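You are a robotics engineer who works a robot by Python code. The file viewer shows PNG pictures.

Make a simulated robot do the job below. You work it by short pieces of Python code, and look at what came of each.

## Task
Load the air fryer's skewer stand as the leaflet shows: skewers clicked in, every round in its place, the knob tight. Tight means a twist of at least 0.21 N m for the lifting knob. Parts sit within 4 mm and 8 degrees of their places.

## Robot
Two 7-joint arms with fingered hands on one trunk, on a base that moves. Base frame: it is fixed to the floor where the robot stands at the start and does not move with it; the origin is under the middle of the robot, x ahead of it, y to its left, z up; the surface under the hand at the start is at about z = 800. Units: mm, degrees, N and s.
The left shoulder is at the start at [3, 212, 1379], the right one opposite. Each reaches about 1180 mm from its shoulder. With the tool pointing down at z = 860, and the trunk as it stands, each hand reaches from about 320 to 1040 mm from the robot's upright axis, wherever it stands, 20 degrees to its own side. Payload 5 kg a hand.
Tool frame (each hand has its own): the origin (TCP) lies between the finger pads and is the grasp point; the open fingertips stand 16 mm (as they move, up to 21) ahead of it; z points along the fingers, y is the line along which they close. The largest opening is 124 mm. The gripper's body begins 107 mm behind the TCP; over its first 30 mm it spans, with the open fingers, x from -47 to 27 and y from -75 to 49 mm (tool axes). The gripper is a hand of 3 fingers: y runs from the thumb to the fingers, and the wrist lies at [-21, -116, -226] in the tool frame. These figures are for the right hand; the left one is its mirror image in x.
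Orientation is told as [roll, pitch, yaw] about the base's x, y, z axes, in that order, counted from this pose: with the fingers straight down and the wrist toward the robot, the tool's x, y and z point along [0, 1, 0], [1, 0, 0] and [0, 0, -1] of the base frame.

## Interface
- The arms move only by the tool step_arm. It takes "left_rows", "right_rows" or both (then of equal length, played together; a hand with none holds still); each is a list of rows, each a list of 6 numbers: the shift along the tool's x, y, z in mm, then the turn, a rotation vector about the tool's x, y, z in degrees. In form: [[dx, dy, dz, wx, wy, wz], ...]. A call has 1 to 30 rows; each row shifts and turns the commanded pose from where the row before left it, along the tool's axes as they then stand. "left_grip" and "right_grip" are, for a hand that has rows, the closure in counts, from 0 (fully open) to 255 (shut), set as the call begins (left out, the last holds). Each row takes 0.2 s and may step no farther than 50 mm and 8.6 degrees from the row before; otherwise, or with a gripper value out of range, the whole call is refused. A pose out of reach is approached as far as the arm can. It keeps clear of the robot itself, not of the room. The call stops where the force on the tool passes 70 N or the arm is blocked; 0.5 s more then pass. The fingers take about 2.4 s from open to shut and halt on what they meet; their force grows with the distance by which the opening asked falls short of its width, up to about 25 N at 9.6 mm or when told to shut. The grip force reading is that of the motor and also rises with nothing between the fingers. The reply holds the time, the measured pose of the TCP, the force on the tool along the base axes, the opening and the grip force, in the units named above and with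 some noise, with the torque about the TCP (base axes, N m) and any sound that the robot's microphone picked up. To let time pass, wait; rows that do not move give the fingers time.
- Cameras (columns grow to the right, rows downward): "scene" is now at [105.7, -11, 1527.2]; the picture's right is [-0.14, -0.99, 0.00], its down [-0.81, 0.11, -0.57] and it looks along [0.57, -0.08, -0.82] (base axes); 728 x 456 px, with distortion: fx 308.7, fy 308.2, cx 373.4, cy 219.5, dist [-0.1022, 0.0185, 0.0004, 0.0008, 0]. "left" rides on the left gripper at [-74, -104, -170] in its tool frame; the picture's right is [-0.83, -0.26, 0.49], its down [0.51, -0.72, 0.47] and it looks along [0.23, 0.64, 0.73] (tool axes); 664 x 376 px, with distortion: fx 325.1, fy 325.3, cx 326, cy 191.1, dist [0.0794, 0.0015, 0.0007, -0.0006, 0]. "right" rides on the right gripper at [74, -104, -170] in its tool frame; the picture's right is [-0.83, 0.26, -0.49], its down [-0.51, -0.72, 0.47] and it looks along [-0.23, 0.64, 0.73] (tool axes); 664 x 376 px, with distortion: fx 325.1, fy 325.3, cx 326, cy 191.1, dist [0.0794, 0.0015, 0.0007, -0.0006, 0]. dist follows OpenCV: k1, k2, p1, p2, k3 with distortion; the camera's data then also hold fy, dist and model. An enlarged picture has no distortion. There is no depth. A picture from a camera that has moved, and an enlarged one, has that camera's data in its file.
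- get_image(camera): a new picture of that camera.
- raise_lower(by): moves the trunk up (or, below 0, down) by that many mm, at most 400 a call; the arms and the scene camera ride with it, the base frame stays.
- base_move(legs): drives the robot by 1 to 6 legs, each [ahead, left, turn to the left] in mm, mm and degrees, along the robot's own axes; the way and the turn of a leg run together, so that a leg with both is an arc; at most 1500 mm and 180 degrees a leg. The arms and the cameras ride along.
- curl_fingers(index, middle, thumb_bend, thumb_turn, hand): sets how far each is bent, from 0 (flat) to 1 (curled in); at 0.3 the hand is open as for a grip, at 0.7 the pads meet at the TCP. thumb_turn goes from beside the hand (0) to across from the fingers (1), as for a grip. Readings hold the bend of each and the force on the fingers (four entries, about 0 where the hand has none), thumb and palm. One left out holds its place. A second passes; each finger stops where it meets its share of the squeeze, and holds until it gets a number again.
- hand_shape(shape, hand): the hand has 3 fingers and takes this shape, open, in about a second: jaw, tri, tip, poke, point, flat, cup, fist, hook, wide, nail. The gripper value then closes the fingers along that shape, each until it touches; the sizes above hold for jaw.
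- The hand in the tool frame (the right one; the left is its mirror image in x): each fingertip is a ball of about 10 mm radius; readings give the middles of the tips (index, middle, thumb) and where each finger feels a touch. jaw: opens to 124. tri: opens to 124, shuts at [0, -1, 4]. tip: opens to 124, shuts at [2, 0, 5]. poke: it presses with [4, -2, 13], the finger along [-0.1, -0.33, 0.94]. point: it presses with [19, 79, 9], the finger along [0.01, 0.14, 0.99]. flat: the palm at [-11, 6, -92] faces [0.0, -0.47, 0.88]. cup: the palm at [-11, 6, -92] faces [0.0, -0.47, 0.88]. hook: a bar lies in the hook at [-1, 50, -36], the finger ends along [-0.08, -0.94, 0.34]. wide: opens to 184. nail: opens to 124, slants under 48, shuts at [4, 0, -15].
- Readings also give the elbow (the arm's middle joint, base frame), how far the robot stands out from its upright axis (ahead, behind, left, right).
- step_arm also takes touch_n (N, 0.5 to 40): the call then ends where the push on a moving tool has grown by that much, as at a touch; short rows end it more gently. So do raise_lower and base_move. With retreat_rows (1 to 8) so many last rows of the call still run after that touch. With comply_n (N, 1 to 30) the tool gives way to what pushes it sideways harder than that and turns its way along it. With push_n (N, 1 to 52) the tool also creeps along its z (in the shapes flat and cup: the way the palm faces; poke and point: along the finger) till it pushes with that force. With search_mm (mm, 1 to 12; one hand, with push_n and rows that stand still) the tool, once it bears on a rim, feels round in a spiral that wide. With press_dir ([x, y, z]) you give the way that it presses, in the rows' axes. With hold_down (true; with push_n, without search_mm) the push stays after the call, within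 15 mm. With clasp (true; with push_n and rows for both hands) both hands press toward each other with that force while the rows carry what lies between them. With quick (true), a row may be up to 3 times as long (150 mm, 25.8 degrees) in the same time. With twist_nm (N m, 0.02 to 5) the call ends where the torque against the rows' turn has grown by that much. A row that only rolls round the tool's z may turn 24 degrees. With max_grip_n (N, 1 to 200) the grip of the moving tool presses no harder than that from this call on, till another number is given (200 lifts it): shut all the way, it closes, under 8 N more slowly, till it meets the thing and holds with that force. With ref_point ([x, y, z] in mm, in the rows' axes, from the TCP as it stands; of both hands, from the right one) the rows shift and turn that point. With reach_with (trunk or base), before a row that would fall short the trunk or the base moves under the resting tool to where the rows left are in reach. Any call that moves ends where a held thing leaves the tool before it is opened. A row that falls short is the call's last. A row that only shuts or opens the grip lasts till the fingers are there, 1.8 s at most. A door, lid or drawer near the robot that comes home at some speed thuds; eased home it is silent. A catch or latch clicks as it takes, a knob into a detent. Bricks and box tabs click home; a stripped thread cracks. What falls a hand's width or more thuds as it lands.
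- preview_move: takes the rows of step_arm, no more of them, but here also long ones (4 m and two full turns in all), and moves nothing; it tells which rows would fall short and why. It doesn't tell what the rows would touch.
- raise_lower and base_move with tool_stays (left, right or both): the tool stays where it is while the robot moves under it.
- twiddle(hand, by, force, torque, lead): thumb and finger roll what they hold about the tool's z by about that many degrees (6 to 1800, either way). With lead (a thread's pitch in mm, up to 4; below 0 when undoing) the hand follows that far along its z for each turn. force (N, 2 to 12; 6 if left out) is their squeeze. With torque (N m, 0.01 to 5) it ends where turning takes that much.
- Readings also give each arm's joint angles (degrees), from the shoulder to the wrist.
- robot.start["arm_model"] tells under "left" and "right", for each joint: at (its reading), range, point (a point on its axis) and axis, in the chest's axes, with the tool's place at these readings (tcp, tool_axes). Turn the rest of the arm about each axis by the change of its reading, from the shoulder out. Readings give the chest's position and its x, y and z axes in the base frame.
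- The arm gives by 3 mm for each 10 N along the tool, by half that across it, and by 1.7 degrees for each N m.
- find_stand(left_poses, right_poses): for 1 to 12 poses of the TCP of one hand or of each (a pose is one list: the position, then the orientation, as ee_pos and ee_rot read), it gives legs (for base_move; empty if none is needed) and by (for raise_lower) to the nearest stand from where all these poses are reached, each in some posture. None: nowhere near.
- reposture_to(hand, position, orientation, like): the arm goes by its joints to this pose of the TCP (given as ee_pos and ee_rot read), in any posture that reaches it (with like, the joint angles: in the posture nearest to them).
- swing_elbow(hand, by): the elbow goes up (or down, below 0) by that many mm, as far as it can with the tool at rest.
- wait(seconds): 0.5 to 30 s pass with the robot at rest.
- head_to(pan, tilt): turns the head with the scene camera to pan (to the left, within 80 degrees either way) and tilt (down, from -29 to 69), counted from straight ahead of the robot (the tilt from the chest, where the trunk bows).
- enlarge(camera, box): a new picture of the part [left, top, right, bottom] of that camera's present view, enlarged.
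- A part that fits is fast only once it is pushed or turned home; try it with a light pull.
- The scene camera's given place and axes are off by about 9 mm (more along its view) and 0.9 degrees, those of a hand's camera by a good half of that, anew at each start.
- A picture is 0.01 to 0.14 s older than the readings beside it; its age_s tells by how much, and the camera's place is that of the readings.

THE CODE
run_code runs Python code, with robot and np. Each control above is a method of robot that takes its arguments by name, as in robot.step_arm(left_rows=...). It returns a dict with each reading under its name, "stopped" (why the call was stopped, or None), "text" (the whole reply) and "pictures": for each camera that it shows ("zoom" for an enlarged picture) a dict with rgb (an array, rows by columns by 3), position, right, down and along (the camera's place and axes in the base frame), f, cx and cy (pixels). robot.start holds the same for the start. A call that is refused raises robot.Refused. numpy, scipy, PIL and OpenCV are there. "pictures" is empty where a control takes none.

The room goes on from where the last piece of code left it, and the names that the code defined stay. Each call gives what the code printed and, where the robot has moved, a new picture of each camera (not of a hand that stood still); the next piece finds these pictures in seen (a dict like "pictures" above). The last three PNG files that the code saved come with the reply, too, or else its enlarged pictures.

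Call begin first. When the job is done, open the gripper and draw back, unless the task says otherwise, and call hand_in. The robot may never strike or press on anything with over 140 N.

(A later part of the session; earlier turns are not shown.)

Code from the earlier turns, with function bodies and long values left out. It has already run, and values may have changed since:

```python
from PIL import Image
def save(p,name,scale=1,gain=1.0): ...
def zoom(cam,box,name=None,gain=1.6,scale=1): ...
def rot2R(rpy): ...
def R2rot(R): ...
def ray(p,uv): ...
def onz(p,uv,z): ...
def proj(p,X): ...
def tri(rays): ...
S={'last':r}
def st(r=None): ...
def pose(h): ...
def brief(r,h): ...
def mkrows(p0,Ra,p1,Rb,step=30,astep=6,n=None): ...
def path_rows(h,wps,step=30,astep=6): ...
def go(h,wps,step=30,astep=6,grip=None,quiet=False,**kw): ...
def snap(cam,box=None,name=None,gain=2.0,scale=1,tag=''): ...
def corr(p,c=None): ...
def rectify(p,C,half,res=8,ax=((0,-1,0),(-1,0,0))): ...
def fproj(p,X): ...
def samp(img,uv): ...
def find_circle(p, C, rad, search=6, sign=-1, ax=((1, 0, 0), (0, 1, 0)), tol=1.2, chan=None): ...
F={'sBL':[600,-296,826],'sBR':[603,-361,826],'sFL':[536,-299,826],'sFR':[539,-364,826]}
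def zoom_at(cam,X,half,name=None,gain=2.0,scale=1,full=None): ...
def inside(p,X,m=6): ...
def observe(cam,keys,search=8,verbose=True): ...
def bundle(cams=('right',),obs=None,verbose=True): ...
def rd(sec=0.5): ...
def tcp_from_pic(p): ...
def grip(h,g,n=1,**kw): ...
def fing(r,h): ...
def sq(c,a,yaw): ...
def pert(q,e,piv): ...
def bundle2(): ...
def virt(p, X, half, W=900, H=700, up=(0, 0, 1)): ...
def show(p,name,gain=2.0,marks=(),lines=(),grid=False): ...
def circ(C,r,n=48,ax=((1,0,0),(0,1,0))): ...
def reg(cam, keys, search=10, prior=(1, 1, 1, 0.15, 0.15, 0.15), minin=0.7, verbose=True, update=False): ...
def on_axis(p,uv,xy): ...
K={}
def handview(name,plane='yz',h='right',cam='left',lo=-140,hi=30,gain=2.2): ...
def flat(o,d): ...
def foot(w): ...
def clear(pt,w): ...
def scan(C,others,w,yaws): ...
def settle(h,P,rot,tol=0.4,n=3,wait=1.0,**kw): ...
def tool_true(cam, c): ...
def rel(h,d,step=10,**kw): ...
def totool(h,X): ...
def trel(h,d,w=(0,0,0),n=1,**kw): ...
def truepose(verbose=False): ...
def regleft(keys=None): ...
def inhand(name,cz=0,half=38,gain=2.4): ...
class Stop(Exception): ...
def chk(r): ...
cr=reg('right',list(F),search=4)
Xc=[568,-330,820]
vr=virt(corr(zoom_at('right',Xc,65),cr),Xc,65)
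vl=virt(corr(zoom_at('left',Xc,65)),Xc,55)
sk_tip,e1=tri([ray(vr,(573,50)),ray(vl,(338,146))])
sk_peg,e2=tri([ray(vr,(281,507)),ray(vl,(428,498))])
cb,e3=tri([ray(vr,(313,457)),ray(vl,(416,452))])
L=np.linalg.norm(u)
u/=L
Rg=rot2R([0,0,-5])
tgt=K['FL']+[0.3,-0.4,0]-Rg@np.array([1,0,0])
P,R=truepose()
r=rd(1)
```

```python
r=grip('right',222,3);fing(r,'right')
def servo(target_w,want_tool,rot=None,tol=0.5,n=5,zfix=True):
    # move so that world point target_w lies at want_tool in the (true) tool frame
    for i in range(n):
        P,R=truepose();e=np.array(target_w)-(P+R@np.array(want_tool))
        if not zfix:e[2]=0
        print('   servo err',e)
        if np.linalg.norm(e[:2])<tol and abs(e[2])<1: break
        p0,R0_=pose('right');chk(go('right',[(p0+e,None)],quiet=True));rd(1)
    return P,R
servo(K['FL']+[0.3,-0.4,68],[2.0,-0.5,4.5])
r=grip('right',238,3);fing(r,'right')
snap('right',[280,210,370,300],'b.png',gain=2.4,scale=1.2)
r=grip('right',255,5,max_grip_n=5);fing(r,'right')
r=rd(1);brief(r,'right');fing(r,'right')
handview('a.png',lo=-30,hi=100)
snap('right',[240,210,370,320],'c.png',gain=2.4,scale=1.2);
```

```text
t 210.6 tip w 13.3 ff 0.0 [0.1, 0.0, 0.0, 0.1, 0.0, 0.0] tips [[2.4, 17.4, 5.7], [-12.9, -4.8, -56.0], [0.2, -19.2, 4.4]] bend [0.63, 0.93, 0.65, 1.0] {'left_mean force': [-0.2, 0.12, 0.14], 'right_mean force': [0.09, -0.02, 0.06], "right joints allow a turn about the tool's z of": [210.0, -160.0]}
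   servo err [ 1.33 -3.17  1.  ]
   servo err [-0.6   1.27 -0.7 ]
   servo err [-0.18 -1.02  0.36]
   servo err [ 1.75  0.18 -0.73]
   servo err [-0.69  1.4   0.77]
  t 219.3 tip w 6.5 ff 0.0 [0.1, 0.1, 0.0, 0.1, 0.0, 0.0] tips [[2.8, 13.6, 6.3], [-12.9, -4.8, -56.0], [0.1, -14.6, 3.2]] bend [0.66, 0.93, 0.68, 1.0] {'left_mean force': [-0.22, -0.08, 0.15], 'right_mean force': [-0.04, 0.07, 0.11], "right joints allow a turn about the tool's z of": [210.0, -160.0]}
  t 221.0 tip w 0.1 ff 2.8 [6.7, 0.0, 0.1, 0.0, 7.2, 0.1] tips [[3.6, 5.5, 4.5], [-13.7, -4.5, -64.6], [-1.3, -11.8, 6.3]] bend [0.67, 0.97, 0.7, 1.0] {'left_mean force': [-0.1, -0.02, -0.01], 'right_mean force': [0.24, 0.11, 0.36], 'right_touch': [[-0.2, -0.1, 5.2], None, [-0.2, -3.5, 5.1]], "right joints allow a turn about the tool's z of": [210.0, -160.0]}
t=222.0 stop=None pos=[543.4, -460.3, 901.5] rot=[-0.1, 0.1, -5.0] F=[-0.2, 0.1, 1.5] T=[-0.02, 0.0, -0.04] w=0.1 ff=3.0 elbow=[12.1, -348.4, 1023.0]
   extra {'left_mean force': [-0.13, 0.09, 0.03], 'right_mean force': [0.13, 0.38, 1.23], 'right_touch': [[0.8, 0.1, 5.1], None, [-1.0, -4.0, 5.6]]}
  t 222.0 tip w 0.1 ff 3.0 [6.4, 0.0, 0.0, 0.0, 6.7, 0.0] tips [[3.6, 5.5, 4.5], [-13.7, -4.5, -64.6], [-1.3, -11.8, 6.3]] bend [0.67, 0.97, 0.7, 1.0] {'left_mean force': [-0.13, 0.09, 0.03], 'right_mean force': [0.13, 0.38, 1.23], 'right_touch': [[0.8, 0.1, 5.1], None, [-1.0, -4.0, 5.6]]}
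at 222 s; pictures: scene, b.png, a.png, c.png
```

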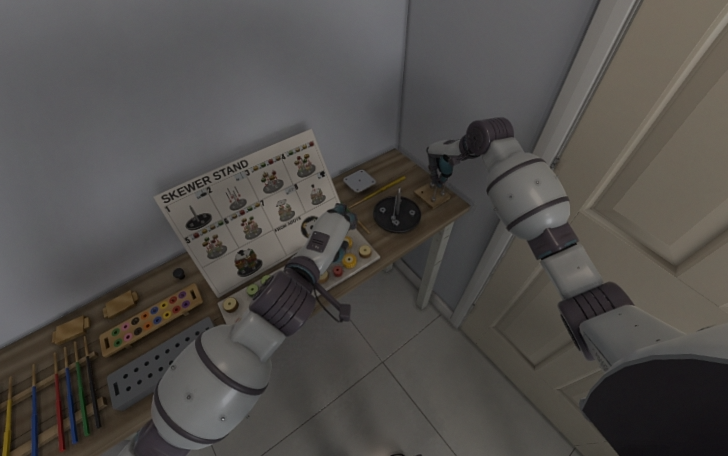

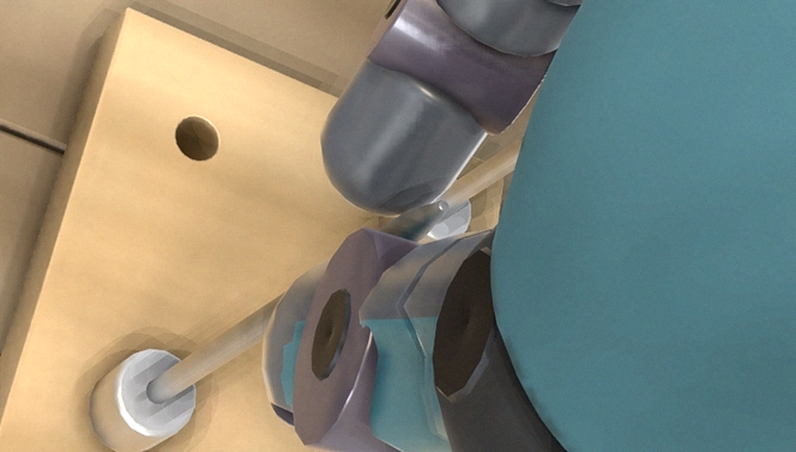

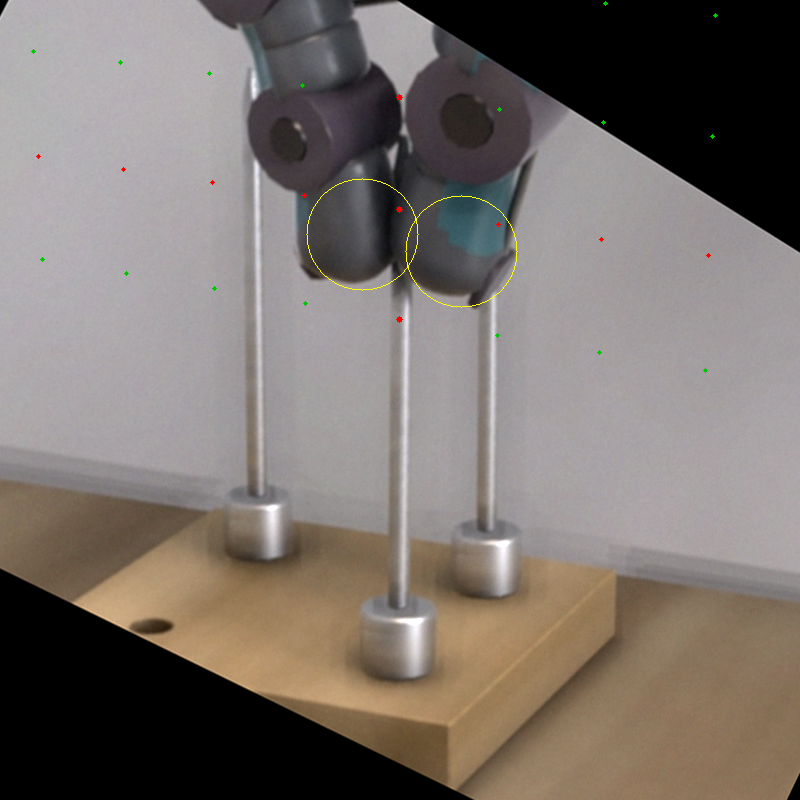

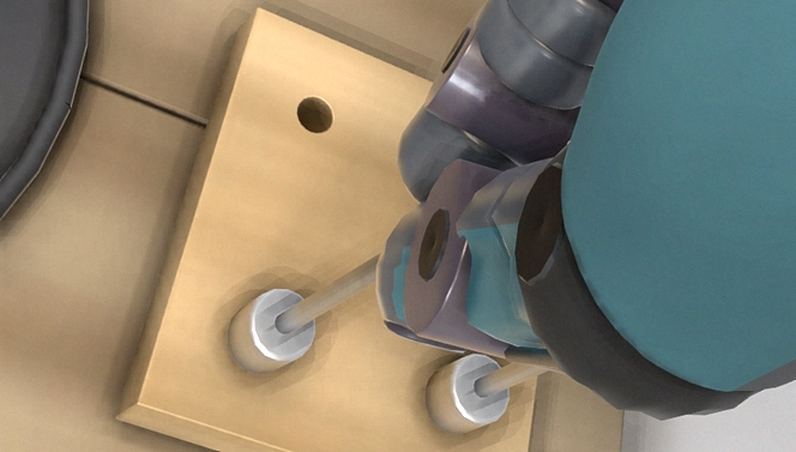

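```python
r=rel('right',[0,0,4],step=2);
def tch(r,h='right'): print('  t',r['t'],r['stopped'],'ff',r[h+'_finger forces'],'tips',r[h+'_fingertips'],'touch',r.get(h+'_touch'),'F',r.get(h+'_mean force'),r.get('heard',''))
ims=[]
for i in range(7):
    r=rd(1 if i==0 else 5);tch(r)
    if i in(0,3,6):
        c=K['FL']+[0,0,35];ims.append(show(virt(corr(zoom_at('left',c,60)),c,55,W=300,H=800),None,2.4))
Image.fromarray(np.hstack(ims)).save('a.png')
```

```text
t=222.7 stop=None pos=[543.5, -458.6, 905.9] rot=[-0.1, 0.1, -5.0] F=[0.2, -0.2, -0.4] T=[0.03, 0.01, -0.02] w=0.1 ff=2.9 elbow=[13.3, -348.5, 1021.0]
   extra {'right_touch': [[0.1, -0.5, 4.4], None, [-1.0, -4.1, 5.5]], "right joints allow a turn about the tool's z of": [210.0, -160.0]}
  t 223.7 None ff [6.2, 0.0, 0.0, 0.1, 6.4, 0.0] tips [[3.6, 5.5, 4.5], [-13.7, -4.5, -64.6], [-1.3, -11.8, 6.3]] touch [[0.1, 0.1, 5.4], None, [-1.3, -3.8, 5.0]] F [0.02, 0.05, -0.15] 
  t 228.7 None ff [5.8, 0.0, 0.0, 0.1, 6.0, 0.0] tips [[3.6, 5.5, 4.5], [-13.7, -4.5, -64.6], [-1.3, -11.8, 6.3]] touch [[0.2, 0.2, 4.5], None, [-1.6, -3.7, 5.7]] F [0.06, -0.05, -0.18] 
  t 233.7 None ff [5.4, 0.1, 0.0, 0.0, 5.5, 0.1] tips [[3.7, 7.1, 6.2], [-13.7, -4.5, -64.6], [-1.3, -11.8, 6.3]] touch [[0.7, 0.0, 5.8], None, [0.1, -2.2, 5.5]] F [0.09, 0.01, -0.34] 
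  t 238.7 None ff [5.3, 0.1, 0.1, 0.0, 5.5, 0.1] tips [[3.7, 7.1, 6.2], [-13.7, -4.5, -64.6], [-1.3, -11.8, 6.3]] touch [[-0.1, 0.5, 6.2], None, [-0.9, -2.3, 4.9]] F [0.12, 0.08, -0.26] 
  t 243.7 None ff [5.3, 0.0, 0.0, 0.0, 5.4, 0.0] tips [[3.7, 7.1, 6.2], [-13.7, -4.5, -64.6], [-1.3, -11.8, 6.3]] touch [[0.8, 0.3, 5.7], None, [-0.8, -2.5, 5.4]] F [0.11, -0.04, -0.18] 
  t 248.7 None ff [5.4, 0.1, 0.0, 0.1, 5.5, 0.0] tips [[3.7, 7.1, 6.2], [-13.7, -4.5, -64.6], [-1.3, -11.8, 6.3]] touch [[0.4, 0.4, 6.3], None, [-1.4, -2.5, 5.6]] F [-0.09, -0.05, -0.35] 
  t 253.7 None ff [5.3, 0.0, 0.1, 0.0, 5.4, 0.1] tips [[3.7, 7.1, 6.2], [-13.7, -4.5, -64.6], [-1.3, -11.8, 6.3]] touch [[-0.2, 0.3, 5.2], None, [-1.6, -3.2, 4.9]] F [0.14, -0.1, -0.3]
at 254 s; pictures: scene, right, a.png
```

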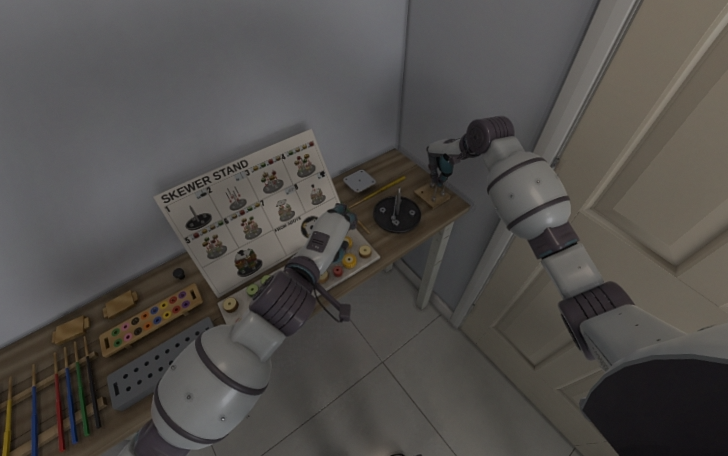

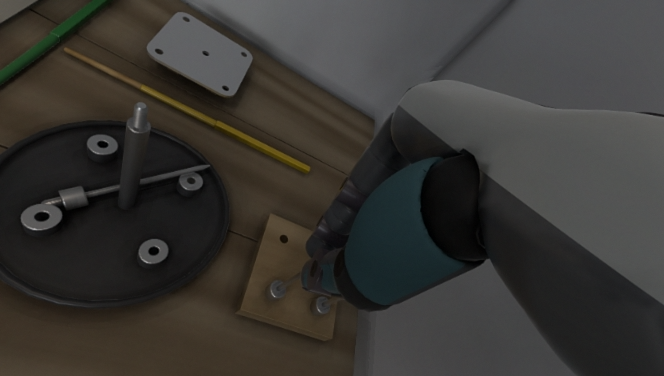

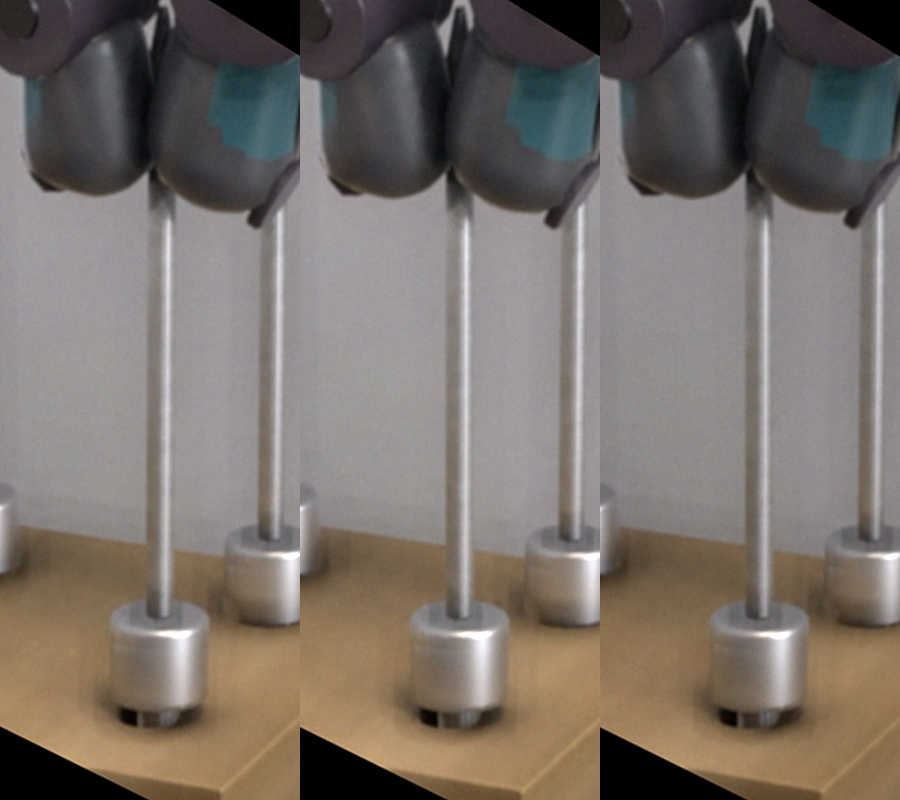

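```python
r=chk(rel('right',[0,0,30],step=3,quiet=True));tch(r)
P,R=pose('right');tg=F['sFR']-R@np.array([-0.5,-1.5,93]);tg[2]=P[2]
r=chk(go('right',[(tg,None)],step=5));tch(r)
r=chk(rel('right',[0,0,-12],step=2,touch_n=1.5,quiet=True));r=rd(1.2);tch(r)
def look2(X,half=22,names=('a.png','b.png'),marks=(),lines=(),gain=2.4,W=700,H=700):
    P,R=truepose();regleft()
    vr=virt(corr(zoom_at('right',X,half*1.2),S['cr']),X,half,W=W,H=H);vl=virt(corr(zoom_at('left',X,half*1.2)),X,half,W=W,H=H)
    a=show(vr,None,gain,marks,lines);b=show(vl,None,gain,marks,lines)
    Image.fromarray(np.hstack([a,b])).save(names[0])
    return vr,vl
vr,vl=look2(F['sFR']+[0,0,20],half=30,marks=[F['sFR']],lines=[[F['sFR'],F['sFR']+[0,0,60]]])
```

```text
t 256.0 None ff [5.4, 0.1, 0.0, 0.0, 5.4, 0.0] tips [[3.7, 7.1, 6.2], [-13.7, -4.5, -64.6], [-1.3, -11.8, 6.3]] touch [[0.1, -0.1, 5.0], None, [-0.8, -2.4, 4.8]] F None 
t=260.4 stop=None pos=[539.7, -363.2, 934.3] rot=[-0.1, 0.1, -5.0] F=[0.3, 0.3, 0.8] T=[-0.01, 0.0, -0.01] w=0.1 ff=3.3 elbow=[11.2, -325.4, 1003.6]
   extra {'right_touch': [[-0.3, -0.1, 5.1], None, [-0.8, -3.1, 4.3]], "right joints allow a turn about the tool's z of": [120.0, -190.0]}
  t 260.4 None ff [5.3, 0.0, 0.0, 0.0, 5.3, 0.0] tips [[3.7, 7.1, 6.2], [-13.7, -4.5, -64.6], [-1.3, -11.8, 6.3]] touch [[-0.3, -0.1, 5.1], None, [-0.8, -3.1, 4.3]] F None 
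  t 263.2 None ff [5.2, 0.0, 0.0, 0.0, 5.4, 0.0] tips [[3.7, 7.1, 6.2], [-13.7, -4.5, -64.6], [-1.3, -11.8, 6.3]] touch [[0.5, -0.7, 5.0], None, [-1.4, -2.8, 5.4]] F [-0.07, -0.24, -0.25]
at 263 s; pictures: scene, right, a.png
```

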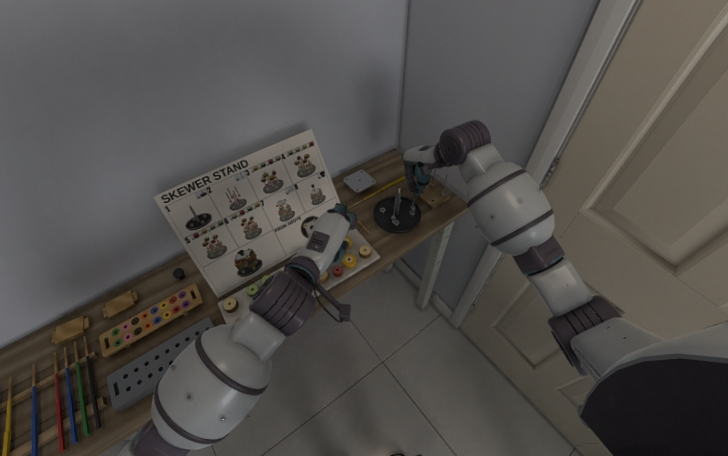

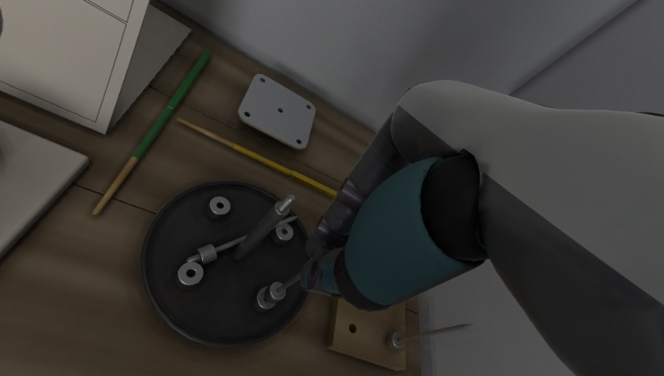

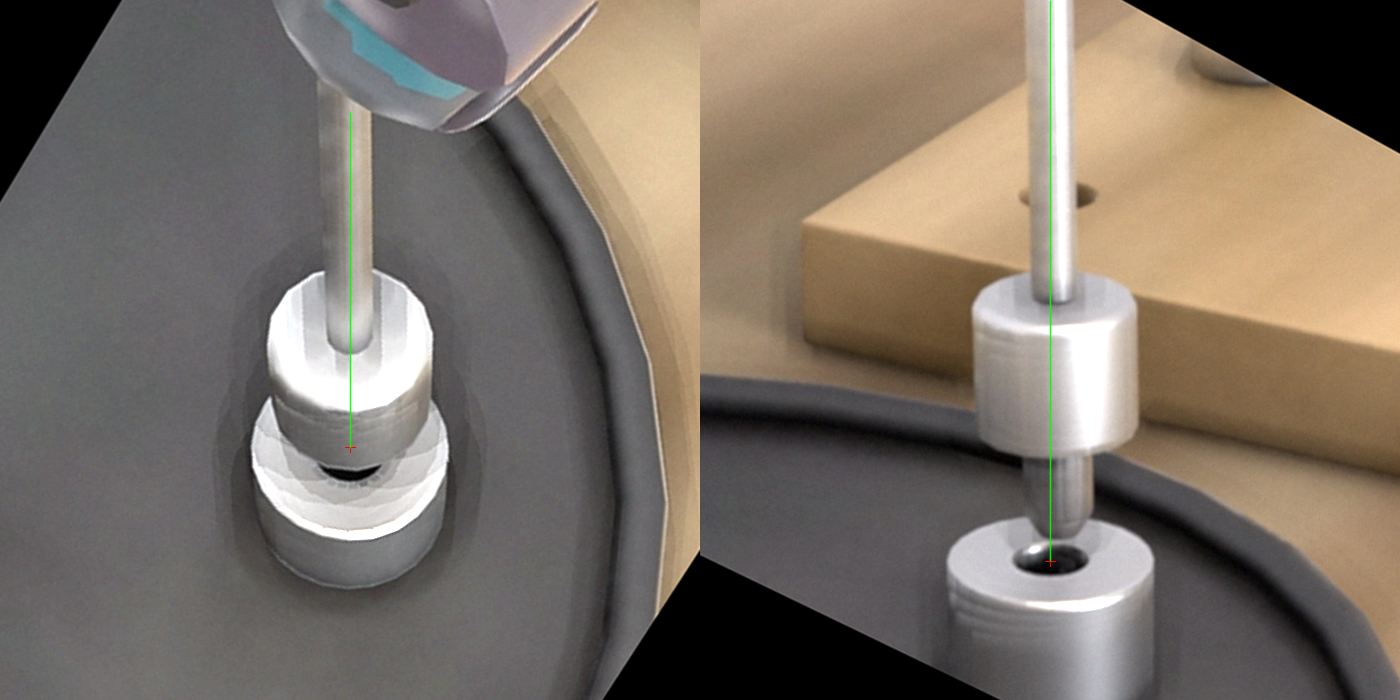

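```python
c,e=tri([ray(vr,(350,337)),ray(vl,(354,297))]);print(c-F['sFR'],e)
r=rel('right',[0,0,-14],step=1,touch_n=2.5);tch(r)
r=rd(1);tch(r)
vr,vl=look2(F['sFR']+[0,0,20],half=30,marks=[F['sFR']],lines=[[F['sFR'],F['sFR']+[0,0,60]]])
```

```text
[-1.1   1.01 25.52] [0.06361983919521459, 0.0636198391951853]
t=266.3 stop=None pos=[539.3, -363.5, 909.4] rot=[0.0, 0.1, -5.0] F=[0.4, 0.2, 1.9] T=[-0.01, 0.01, -0.01] w=0.1 ff=2.9 elbow=[4.4, -321.0, 1001.4]
   extra {'right_touch': [[-0.2, 0.5, 5.7], None, [-1.1, -2.9, 4.9]], "right joints allow a turn about the tool's z of": [120.0, -180.0]}
  t 266.3 None ff [5.4, 0.0, 0.0, 0.0, 5.5, 0.1] tips [[3.7, 7.1, 6.2], [-13.7, -4.5, -64.6], [-1.3, -11.8, 6.3]] touch [[-0.2, 0.5, 5.7], None, [-1.1, -2.9, 4.9]] F None 
  t 267.3 None ff [5.5, 0.0, 0.0, 0.0, 5.6, 0.1] tips [[3.7, 7.1, 6.2], [-13.7, -4.5, -64.6], [-1.3, -11.8, 6.3]] touch [[0.0, 0.0, 6.9], None, [-0.6, -2.8, 4.5]] F [-0.22, 0.04, 1.02]
at 267 s; pictures: scene, right, a.png
```

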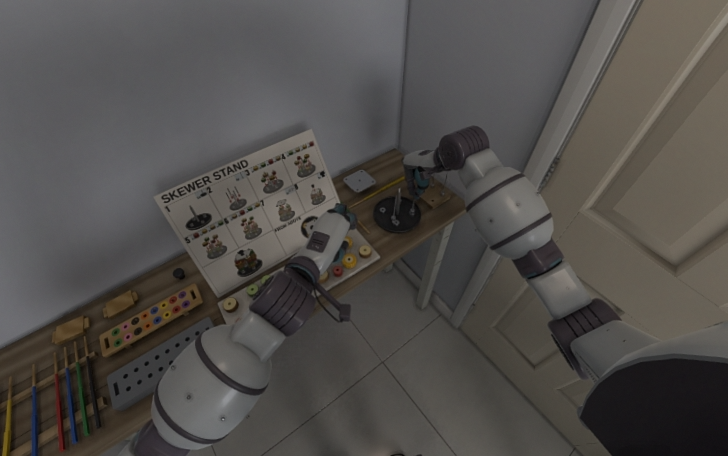

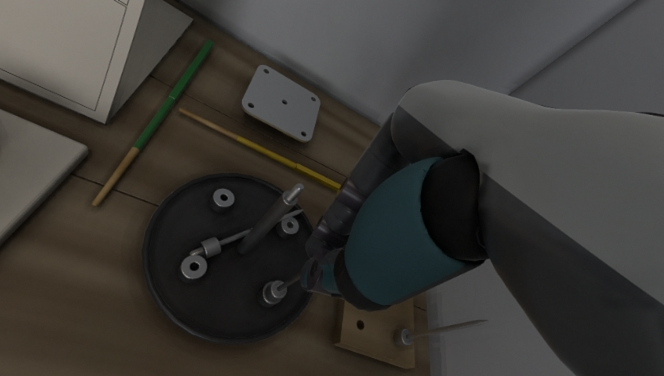

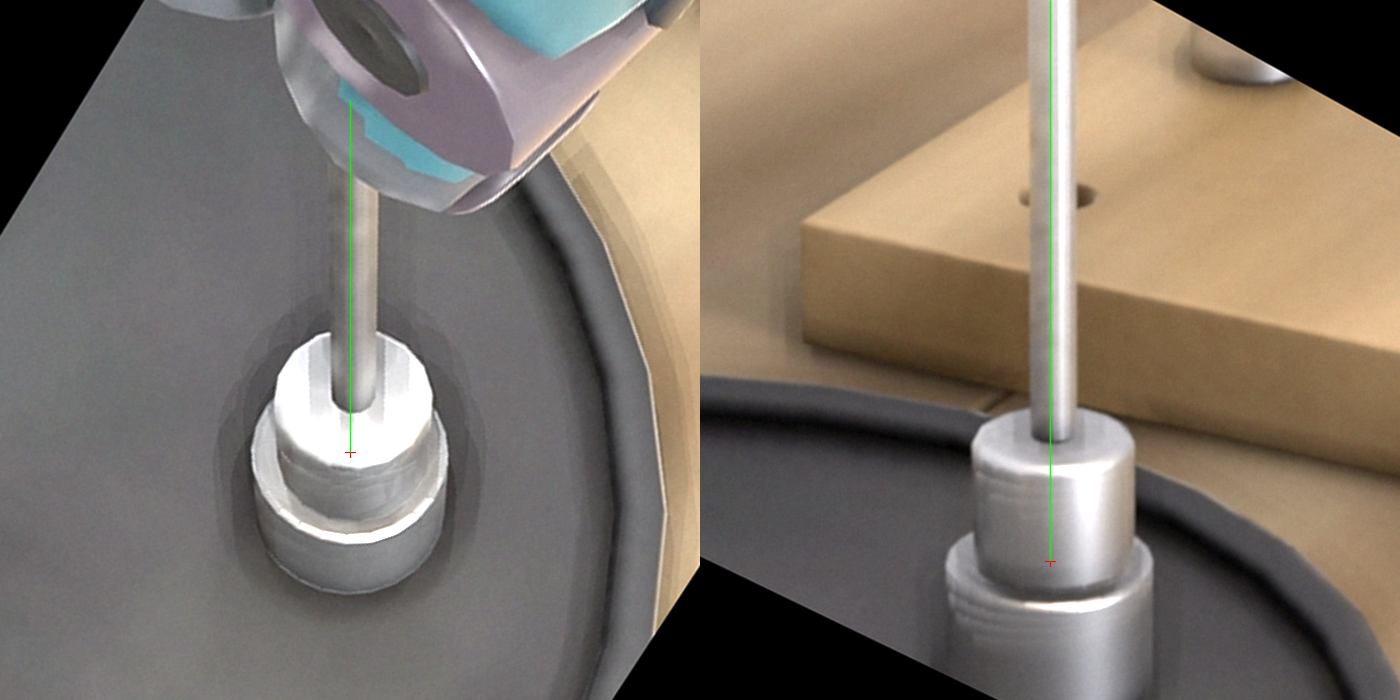

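```python
c,e=tri([ray(vr,(354,396)),ray(vl,(353,435))]);print(c-F['sFR'],e)
r=grip('right',255,4,max_grip_n=14);tch(r)
for i in range(5):
    r=trel('right',[0,0,1.5],n=3,touch_n=10);r2=rd(0.5);tch(r);print('    ',r2['right_ee_pos'],r2['right_mean force'],r2.get('heard'))
    if r.get('heard') or r2.get('heard') or r['stopped']:break
vr,vl=look2(F['sFR']+[0,0,20],half=30,marks=[F['sFR']],lines=[[F['sFR'],F['sFR']+[0,0,60]]])
```

```text
[-0.45  0.04 12.1 ] [0.10431284903191973, 0.10431284903182061]
  t 268.6 None ff [0.0, 0.0, 0.0, 0.1, 0.0, 0.0] tips [[4.5, 4.6, 4.7], [-13.0, -4.1, -59.1], [-1.0, -8.3, 3.9]] touch None F [-0.27, -0.03, 0.29] 
  t 269.3 None ff [0.0, 0.1, 0.1, 0.1, 0.0, 0.0] tips [[3.8, 4.0, 4.8], [-13.5, -3.9, -57.0], [-1.3, -8.8, 4.4]] touch None F None 
     [540.6, -363.0, 907.9] [-0.07, 0.23, 0.13] None
  t 270.6 None ff [0.1, 0.0, 0.1, 0.1, 0.1, 0.0] tips [[3.8, 4.0, 4.8], [-13.5, -3.9, -57.0], [-1.3, -8.8, 4.4]] touch None F None 
     [539.7, -363.8, 906.7] [-0.4, 0.28, 0.38] None
  t 271.9 None ff [0.1, 0.0, 0.0, 0.1, 0.1, 0.0] tips [[3.8, 4.0, 4.8], [-13.5, -3.9, -57.0], [-1.3, -8.8, 4.4]] touch None F None 
     [540.4, -363.4, 904.1] [-0.24, -0.1, 0.36] None
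  t 273.3 None ff [0.0, 0.0, 0.1, 0.0, 0.0, 0.1] tips [[3.8, 4.0, 4.8], [-13.5, -3.9, -57.0], [-1.3, -8.8, 4.4]] touch None F None 
     [541.0, -363.7, 904.3] [-0.35, 0.47, -0.18] None
  t 274.6 None ff [0.0, 0.0, 0.1, 0.0, 0.0, 0.1] tips [[3.8, 4.0, 4.8], [-13.5, -3.9, -57.0], [-1.3, -8.8, 4.4]] touch None F None 
     [540.0, -363.8, 900.9] [-0.14, -0.21, -0.16] None
at 275 s; pictures: scene, right, a.png
```

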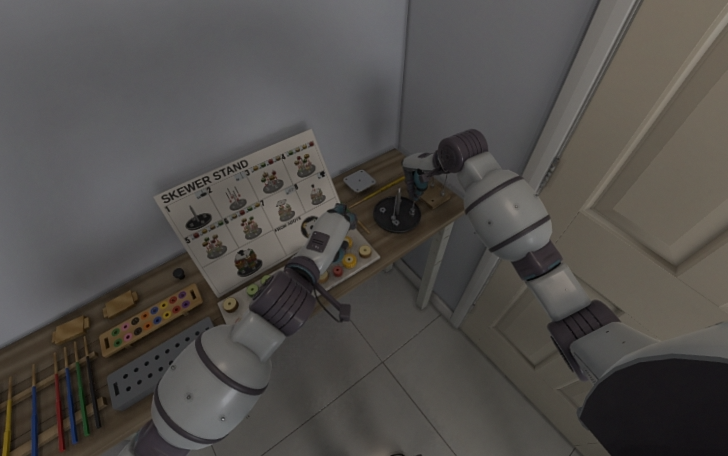

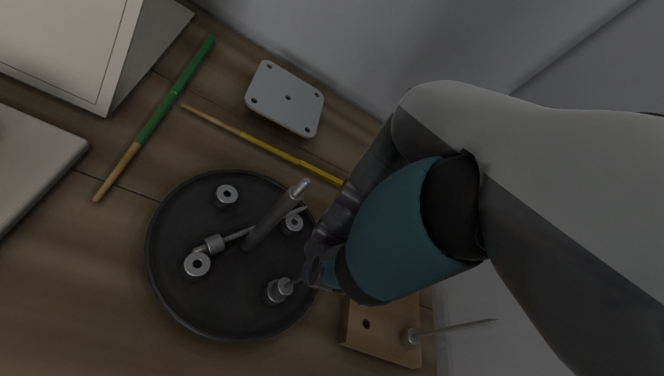

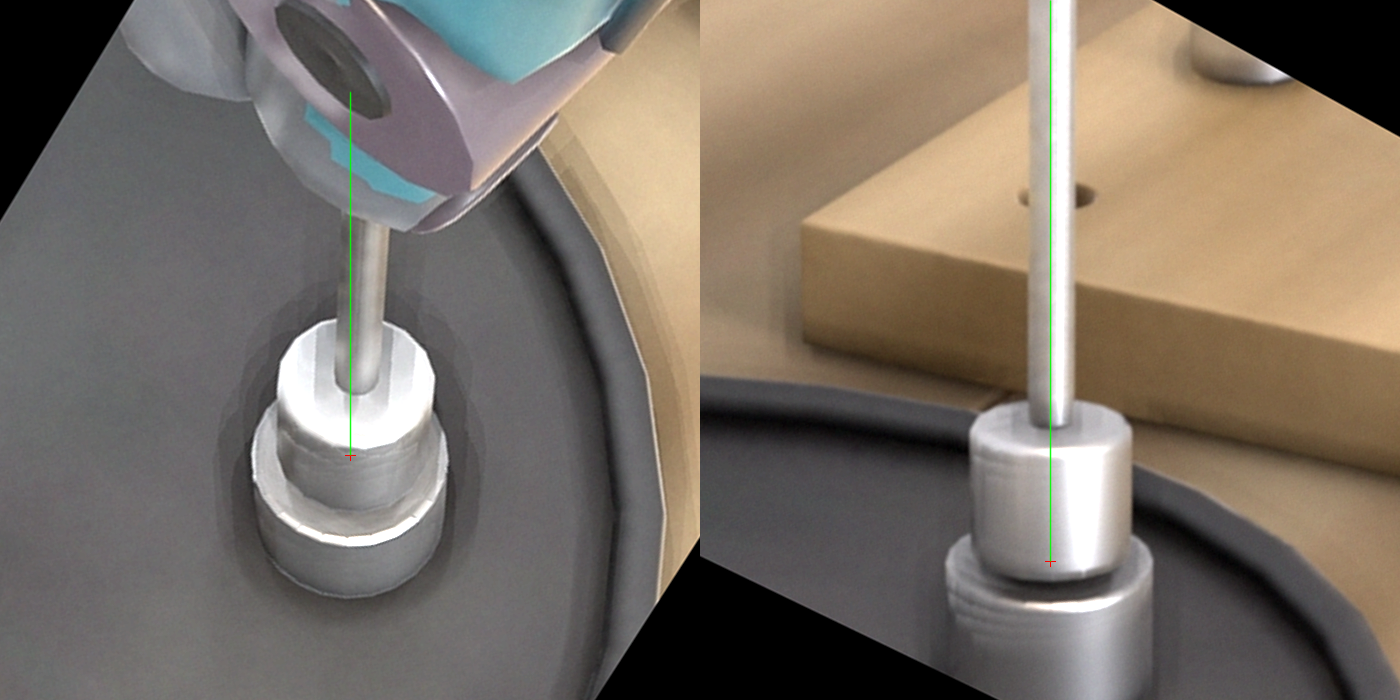

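```python
r=grip('right',205,3,max_grip_n=200);tch(r)
chk(rel('right',[0,0,55],step=10,quiet=True))
st(robot.hand_shape(shape='tri',hand='right'));r=grip('right',205,3);tch(r)
yaw=-30;Rg=rot2R([0,0,yaw]);tgt=F['sFR']-Rg@np.array([0,4,0]);tgt[2]=955
chk(settle('right',tgt,[0,0,yaw],n=2,step=15,astep=5))
P,R=truepose();print(P-tgt)
tgt[2]=858;p0=pose('right')[0]
r=chk(go('right',[(p0+tgt-P,None)],step=5,touch_n=2));r=rd(1)
r=grip('right',246,4);tch(r);fing(r,'right')
P,R=truepose();print(P,R.T@(F['sFR']+[0,0,13]-P))
vr,vl=look2(F['sFR']+[0,0,25],half=35,marks=[F['sFR']])
```

```text
t 276.7 None ff [0.1, 0.1, 0.0, 0.0, 0.0, 0.0] tips [[2.5, 22.2, 5.2], [-13.5, -3.9, -57.0], [0.0, -22.8, 2.9]] touch None F [-0.06, -0.05, 0.1] 
  t 281.9 None ff [0.0, 0.0, 0.1, 0.0, 0.1, 0.0] tips [[12.3, 21.3, 5.2], [-11.3, 21.1, 4.1], [0.5, -20.0, 3.2]] touch None F [-0.05, -0.08, 0.14] 
[ 0.56 -0.18  0.89]
t=290.3 stop=None pos=[533.0, -362.3, 857.4] rot=[0.1, -0.1, -29.9] F=[0.5, 0.5, -0.2] T=[0.0, -0.02, -0.04] w=24.3 ff=0.1 elbow=[-3.5, -271.9, 966.7]
   extra {"right joints allow a turn about the tool's z of": [100.0, -210.0]}
  t 293.3 None ff [0.0, 0.0, 0.1, 0.0, 0.0, 0.1] tips [[11.6, 12.2, 5.0], [-11.8, 11.5, 4.8], [0.1, -13.3, 3.8]] touch None F [-0.04, -0.06, 0.14] 
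  t 293.3 tri w 6.1 ff 0.1 [0.0, 0.0, 0.1, 0.0, 0.0, 0.1] tips [[11.6, 12.2, 5.0], [-11.8, 11.5, 4.8], [0.1, -13.3, 3.8]] bend [0.69, 0.68, 0.68, 1.0] {'left_mean force': [-0.08, -0.11, -0.07], 'right_mean force': [-0.04, -0.06, 0.14], "right joints allow a turn about the tool's z of": [100.0, -210.0]}
[ 533.57 -361.81  858.2 ] [ 0.09  4.71 20.87]
at 293 s; pictures: scene, right, a.png
```

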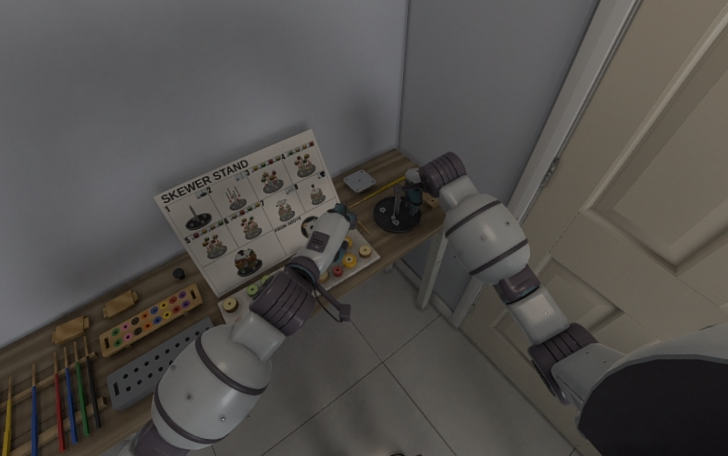

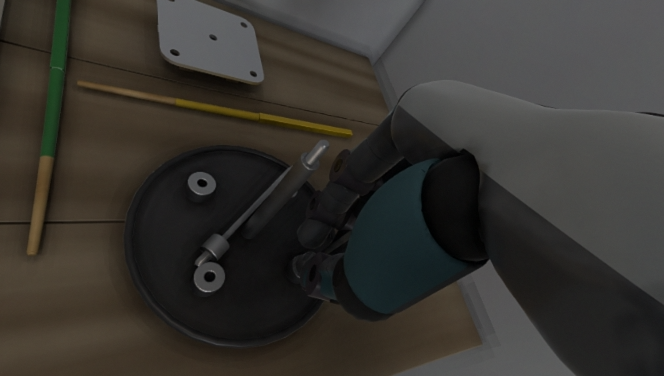

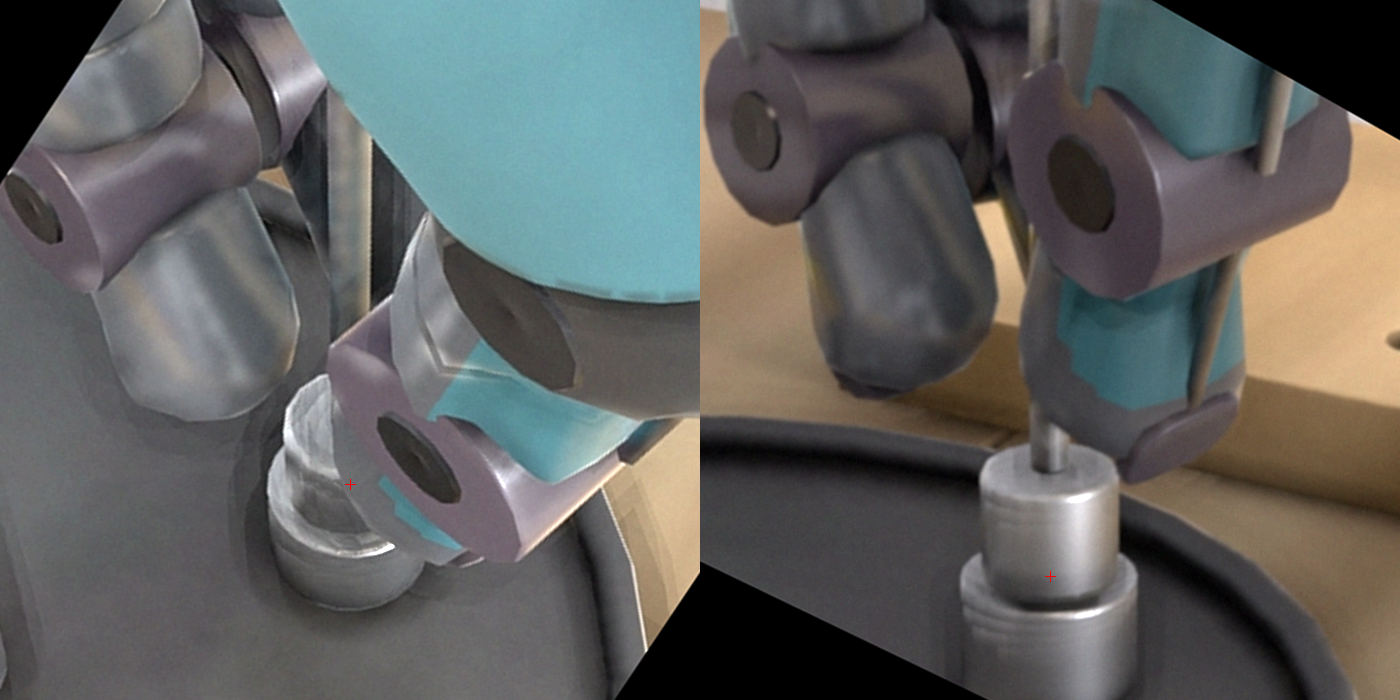

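```python
r=trel('right',[0,-2,0]);r=grip('right',255,4,max_grip_n=8);tch(r)
r=trel('right',[0,0,12],n=12,touch_n=2);tch(r);brief(r,'right')
for i in range(7):
    r=trel('right',[0,0,1.0],n=2,touch_n=12);r2=rd(0.5);tch(r);print('    ',r2['right_ee_pos'],r2['right_mean force'],r2.get('heard'))
    if r.get('heard') or r2.get('heard') or r['stopped'] or r2['right_mean force'][2]>15:break
vr,vl=look2(F['sFR']+[0,0,20],half=30,marks=[F['sFR']])
```

```text
t 295.1 None ff [0.0, 0.0, 0.1, 0.0, 0.0, 0.0] tips [[11.5, 5.9, 4.6], [-13.2, 5.1, 4.3], [0.2, -5.7, 2.9]] touch None F [-0.06, 0.01, 0.14] 
  t 298.2 stopped in row 12 (right hand): the force on the tool changed by as much as was asked; the commanded pose now lies on the row's line, as far along as the tool got ff [0.1, 0.0, 0.0, 0.1, 0.1, 0.0] tips [[11.5, 5.9, 4.6], [-13.2, 5.1, 4.3], [0.4, -7.5, 3.5]] touch None F None snap
t=298.2 stop=stopped in row 12 (right hand): the force on the tool changed by as much as was asked; the commanded pose now lies on the row's line, as far along as the tool got pos=[532.6, -361.4, 847.4] rot=[0.1, -0.1, -29.9] F=[-0.5, 0.4, 2.1] T=[-0.01, -0.02, -0.03] w=0.2 ff=8.5 elbow=[-6.3, -269.8, 964.4]
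   extra {"right joints allow a turn about the tool's z of": [100.0, -210.0], 'heard': 'snap', 'stopped in row 12 (right hand)': "the force on the tool changed by as much as was asked; the commanded pose now lies on the row's line, as far along as the tool got"}
  t 298.9 None ff [0.0, 0.0, 0.1, 0.1, 0.1, 0.1] tips [[11.5, 5.9, 4.6], [-13.2, 5.1, 4.3], [0.4, -7.5, 3.5]] touch None F None 
     [532.6, -361.5, 847.1] [0.25, -0.18, 2.31] None
  t 300.0 None ff [0.1, 6.3, 0.0, 0.1, 0.0, 0.1] tips [[11.5, 5.9, 4.6], [-12.8, 4.1, 4.3], [0.4, -7.5, 3.5]] touch [None, [-6.2, 1.8, 9.3], None] F None 
     [532.6, -360.5, 845.6] [0.76, -0.62, 4.12] None
  t 301.0 None ff [0.1, 6.9, 0.1, 0.0, 0.1, 0.1] tips [[11.5, 5.9, 4.6], [-12.8, 4.1, 4.3], [0.4, -7.5, 3.5]] touch [None, [-6.9, 2.8, 9.0], None] F None 
     [532.7, -360.6, 845.6] [0.64, -0.79, 4.52] None
  t 302.1 None ff [0.0, 8.4, 0.0, 0.0, 0.0, 0.0] tips [[11.5, 5.9, 4.6], [-12.8, 4.1, 4.3], [0.4, -7.5, 3.5]] touch [None, [-7.1, 1.5, 9.4], None] F None 
     [532.8, -360.7, 845.3] [0.18, -0.88, 5.87] None
  t 303.4 None ff [0.0, 10.2, 0.0, 0.0, 0.1, 0.0] tips [[11.5, 5.9, 4.6], [-12.8, 4.8, 2.5], [0.4, -7.5, 3.5]] touch [None, [-6.8, 1.8, 9.5], None] F None 
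     [531.6, -361.2, 845.4] [0.49, -0.36, 8.14] None
  t 304.9 None ff [6.0, 0.0, 0.1, 0.1, 0.1, 0.0] tips [[11.5, 5.9, 4.6], [-12.9, 4.0, 4.1], [0.4, -7.5, 3.5]] touch [[6.9, 2.6, 8.2], None, None] F None 
     [533.2, -361.9, 843.3] [-0.76, -1.29, 6.95] None
  t 306.1 None ff [5.0, 9.6, 0.1, 0.0, 0.0, 0.1] tips [[12.4, 6.1, 4.2], [-12.9, 4.0, 4.1], [0.4, -7.5, 3.5]] touch [[7.4, 2.3, 8.3], [-6.6, 2.1, 8.5], None] F None 
     [533.0, -361.8, 843.2] [1.08, -1.5, 9.21] None
at 307 s; pictures: scene, right, a.png
```

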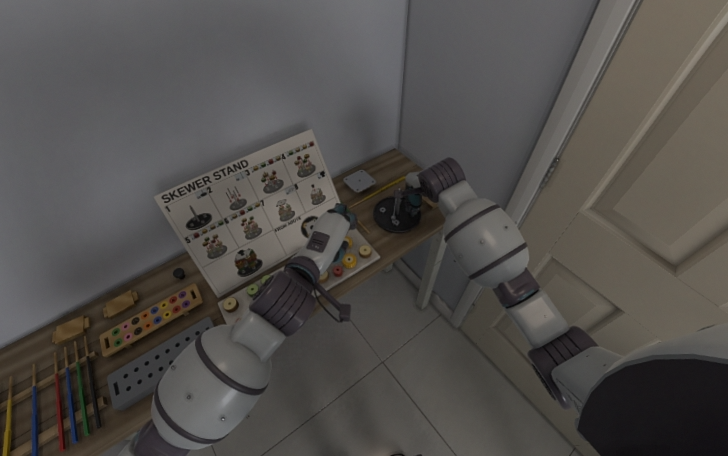

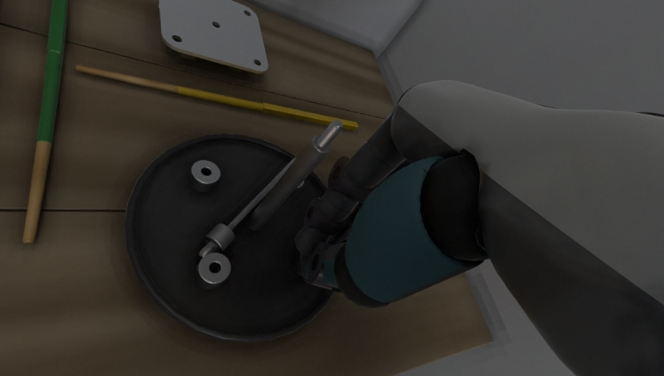

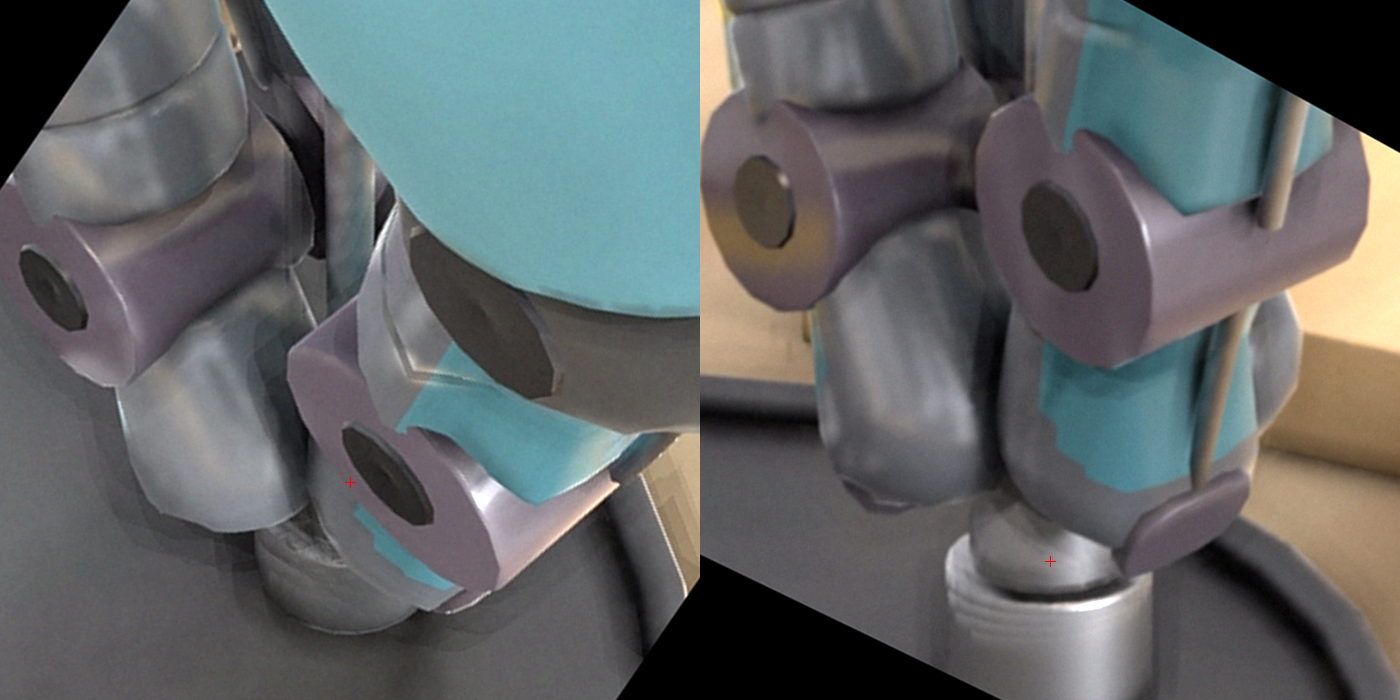

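```python
r=trel('right',[0,0,-6],n=3);r=grip('right',205,3,max_grip_n=200)
chk(rel('right',[0,0,115],step=10,quiet=True));
chk(go('right',[([510,-390,965],[0,0,-10])],step=20,astep=5,quiet=True));rd(1.5)
vr,vl=look2(F['sFR']+[0,0,50],half=65,marks=[F['sFR'],F['sFR']+[0,0,12],F['sFR']+[0,0,99]],H=900)
vr,vl=look2(np.array([588,-335,822]),half=50,names=['b.png'],marks=[sk_tip,sk_peg])
```

```text
at 315 s; pictures: scene, right, a.png, b.png
```

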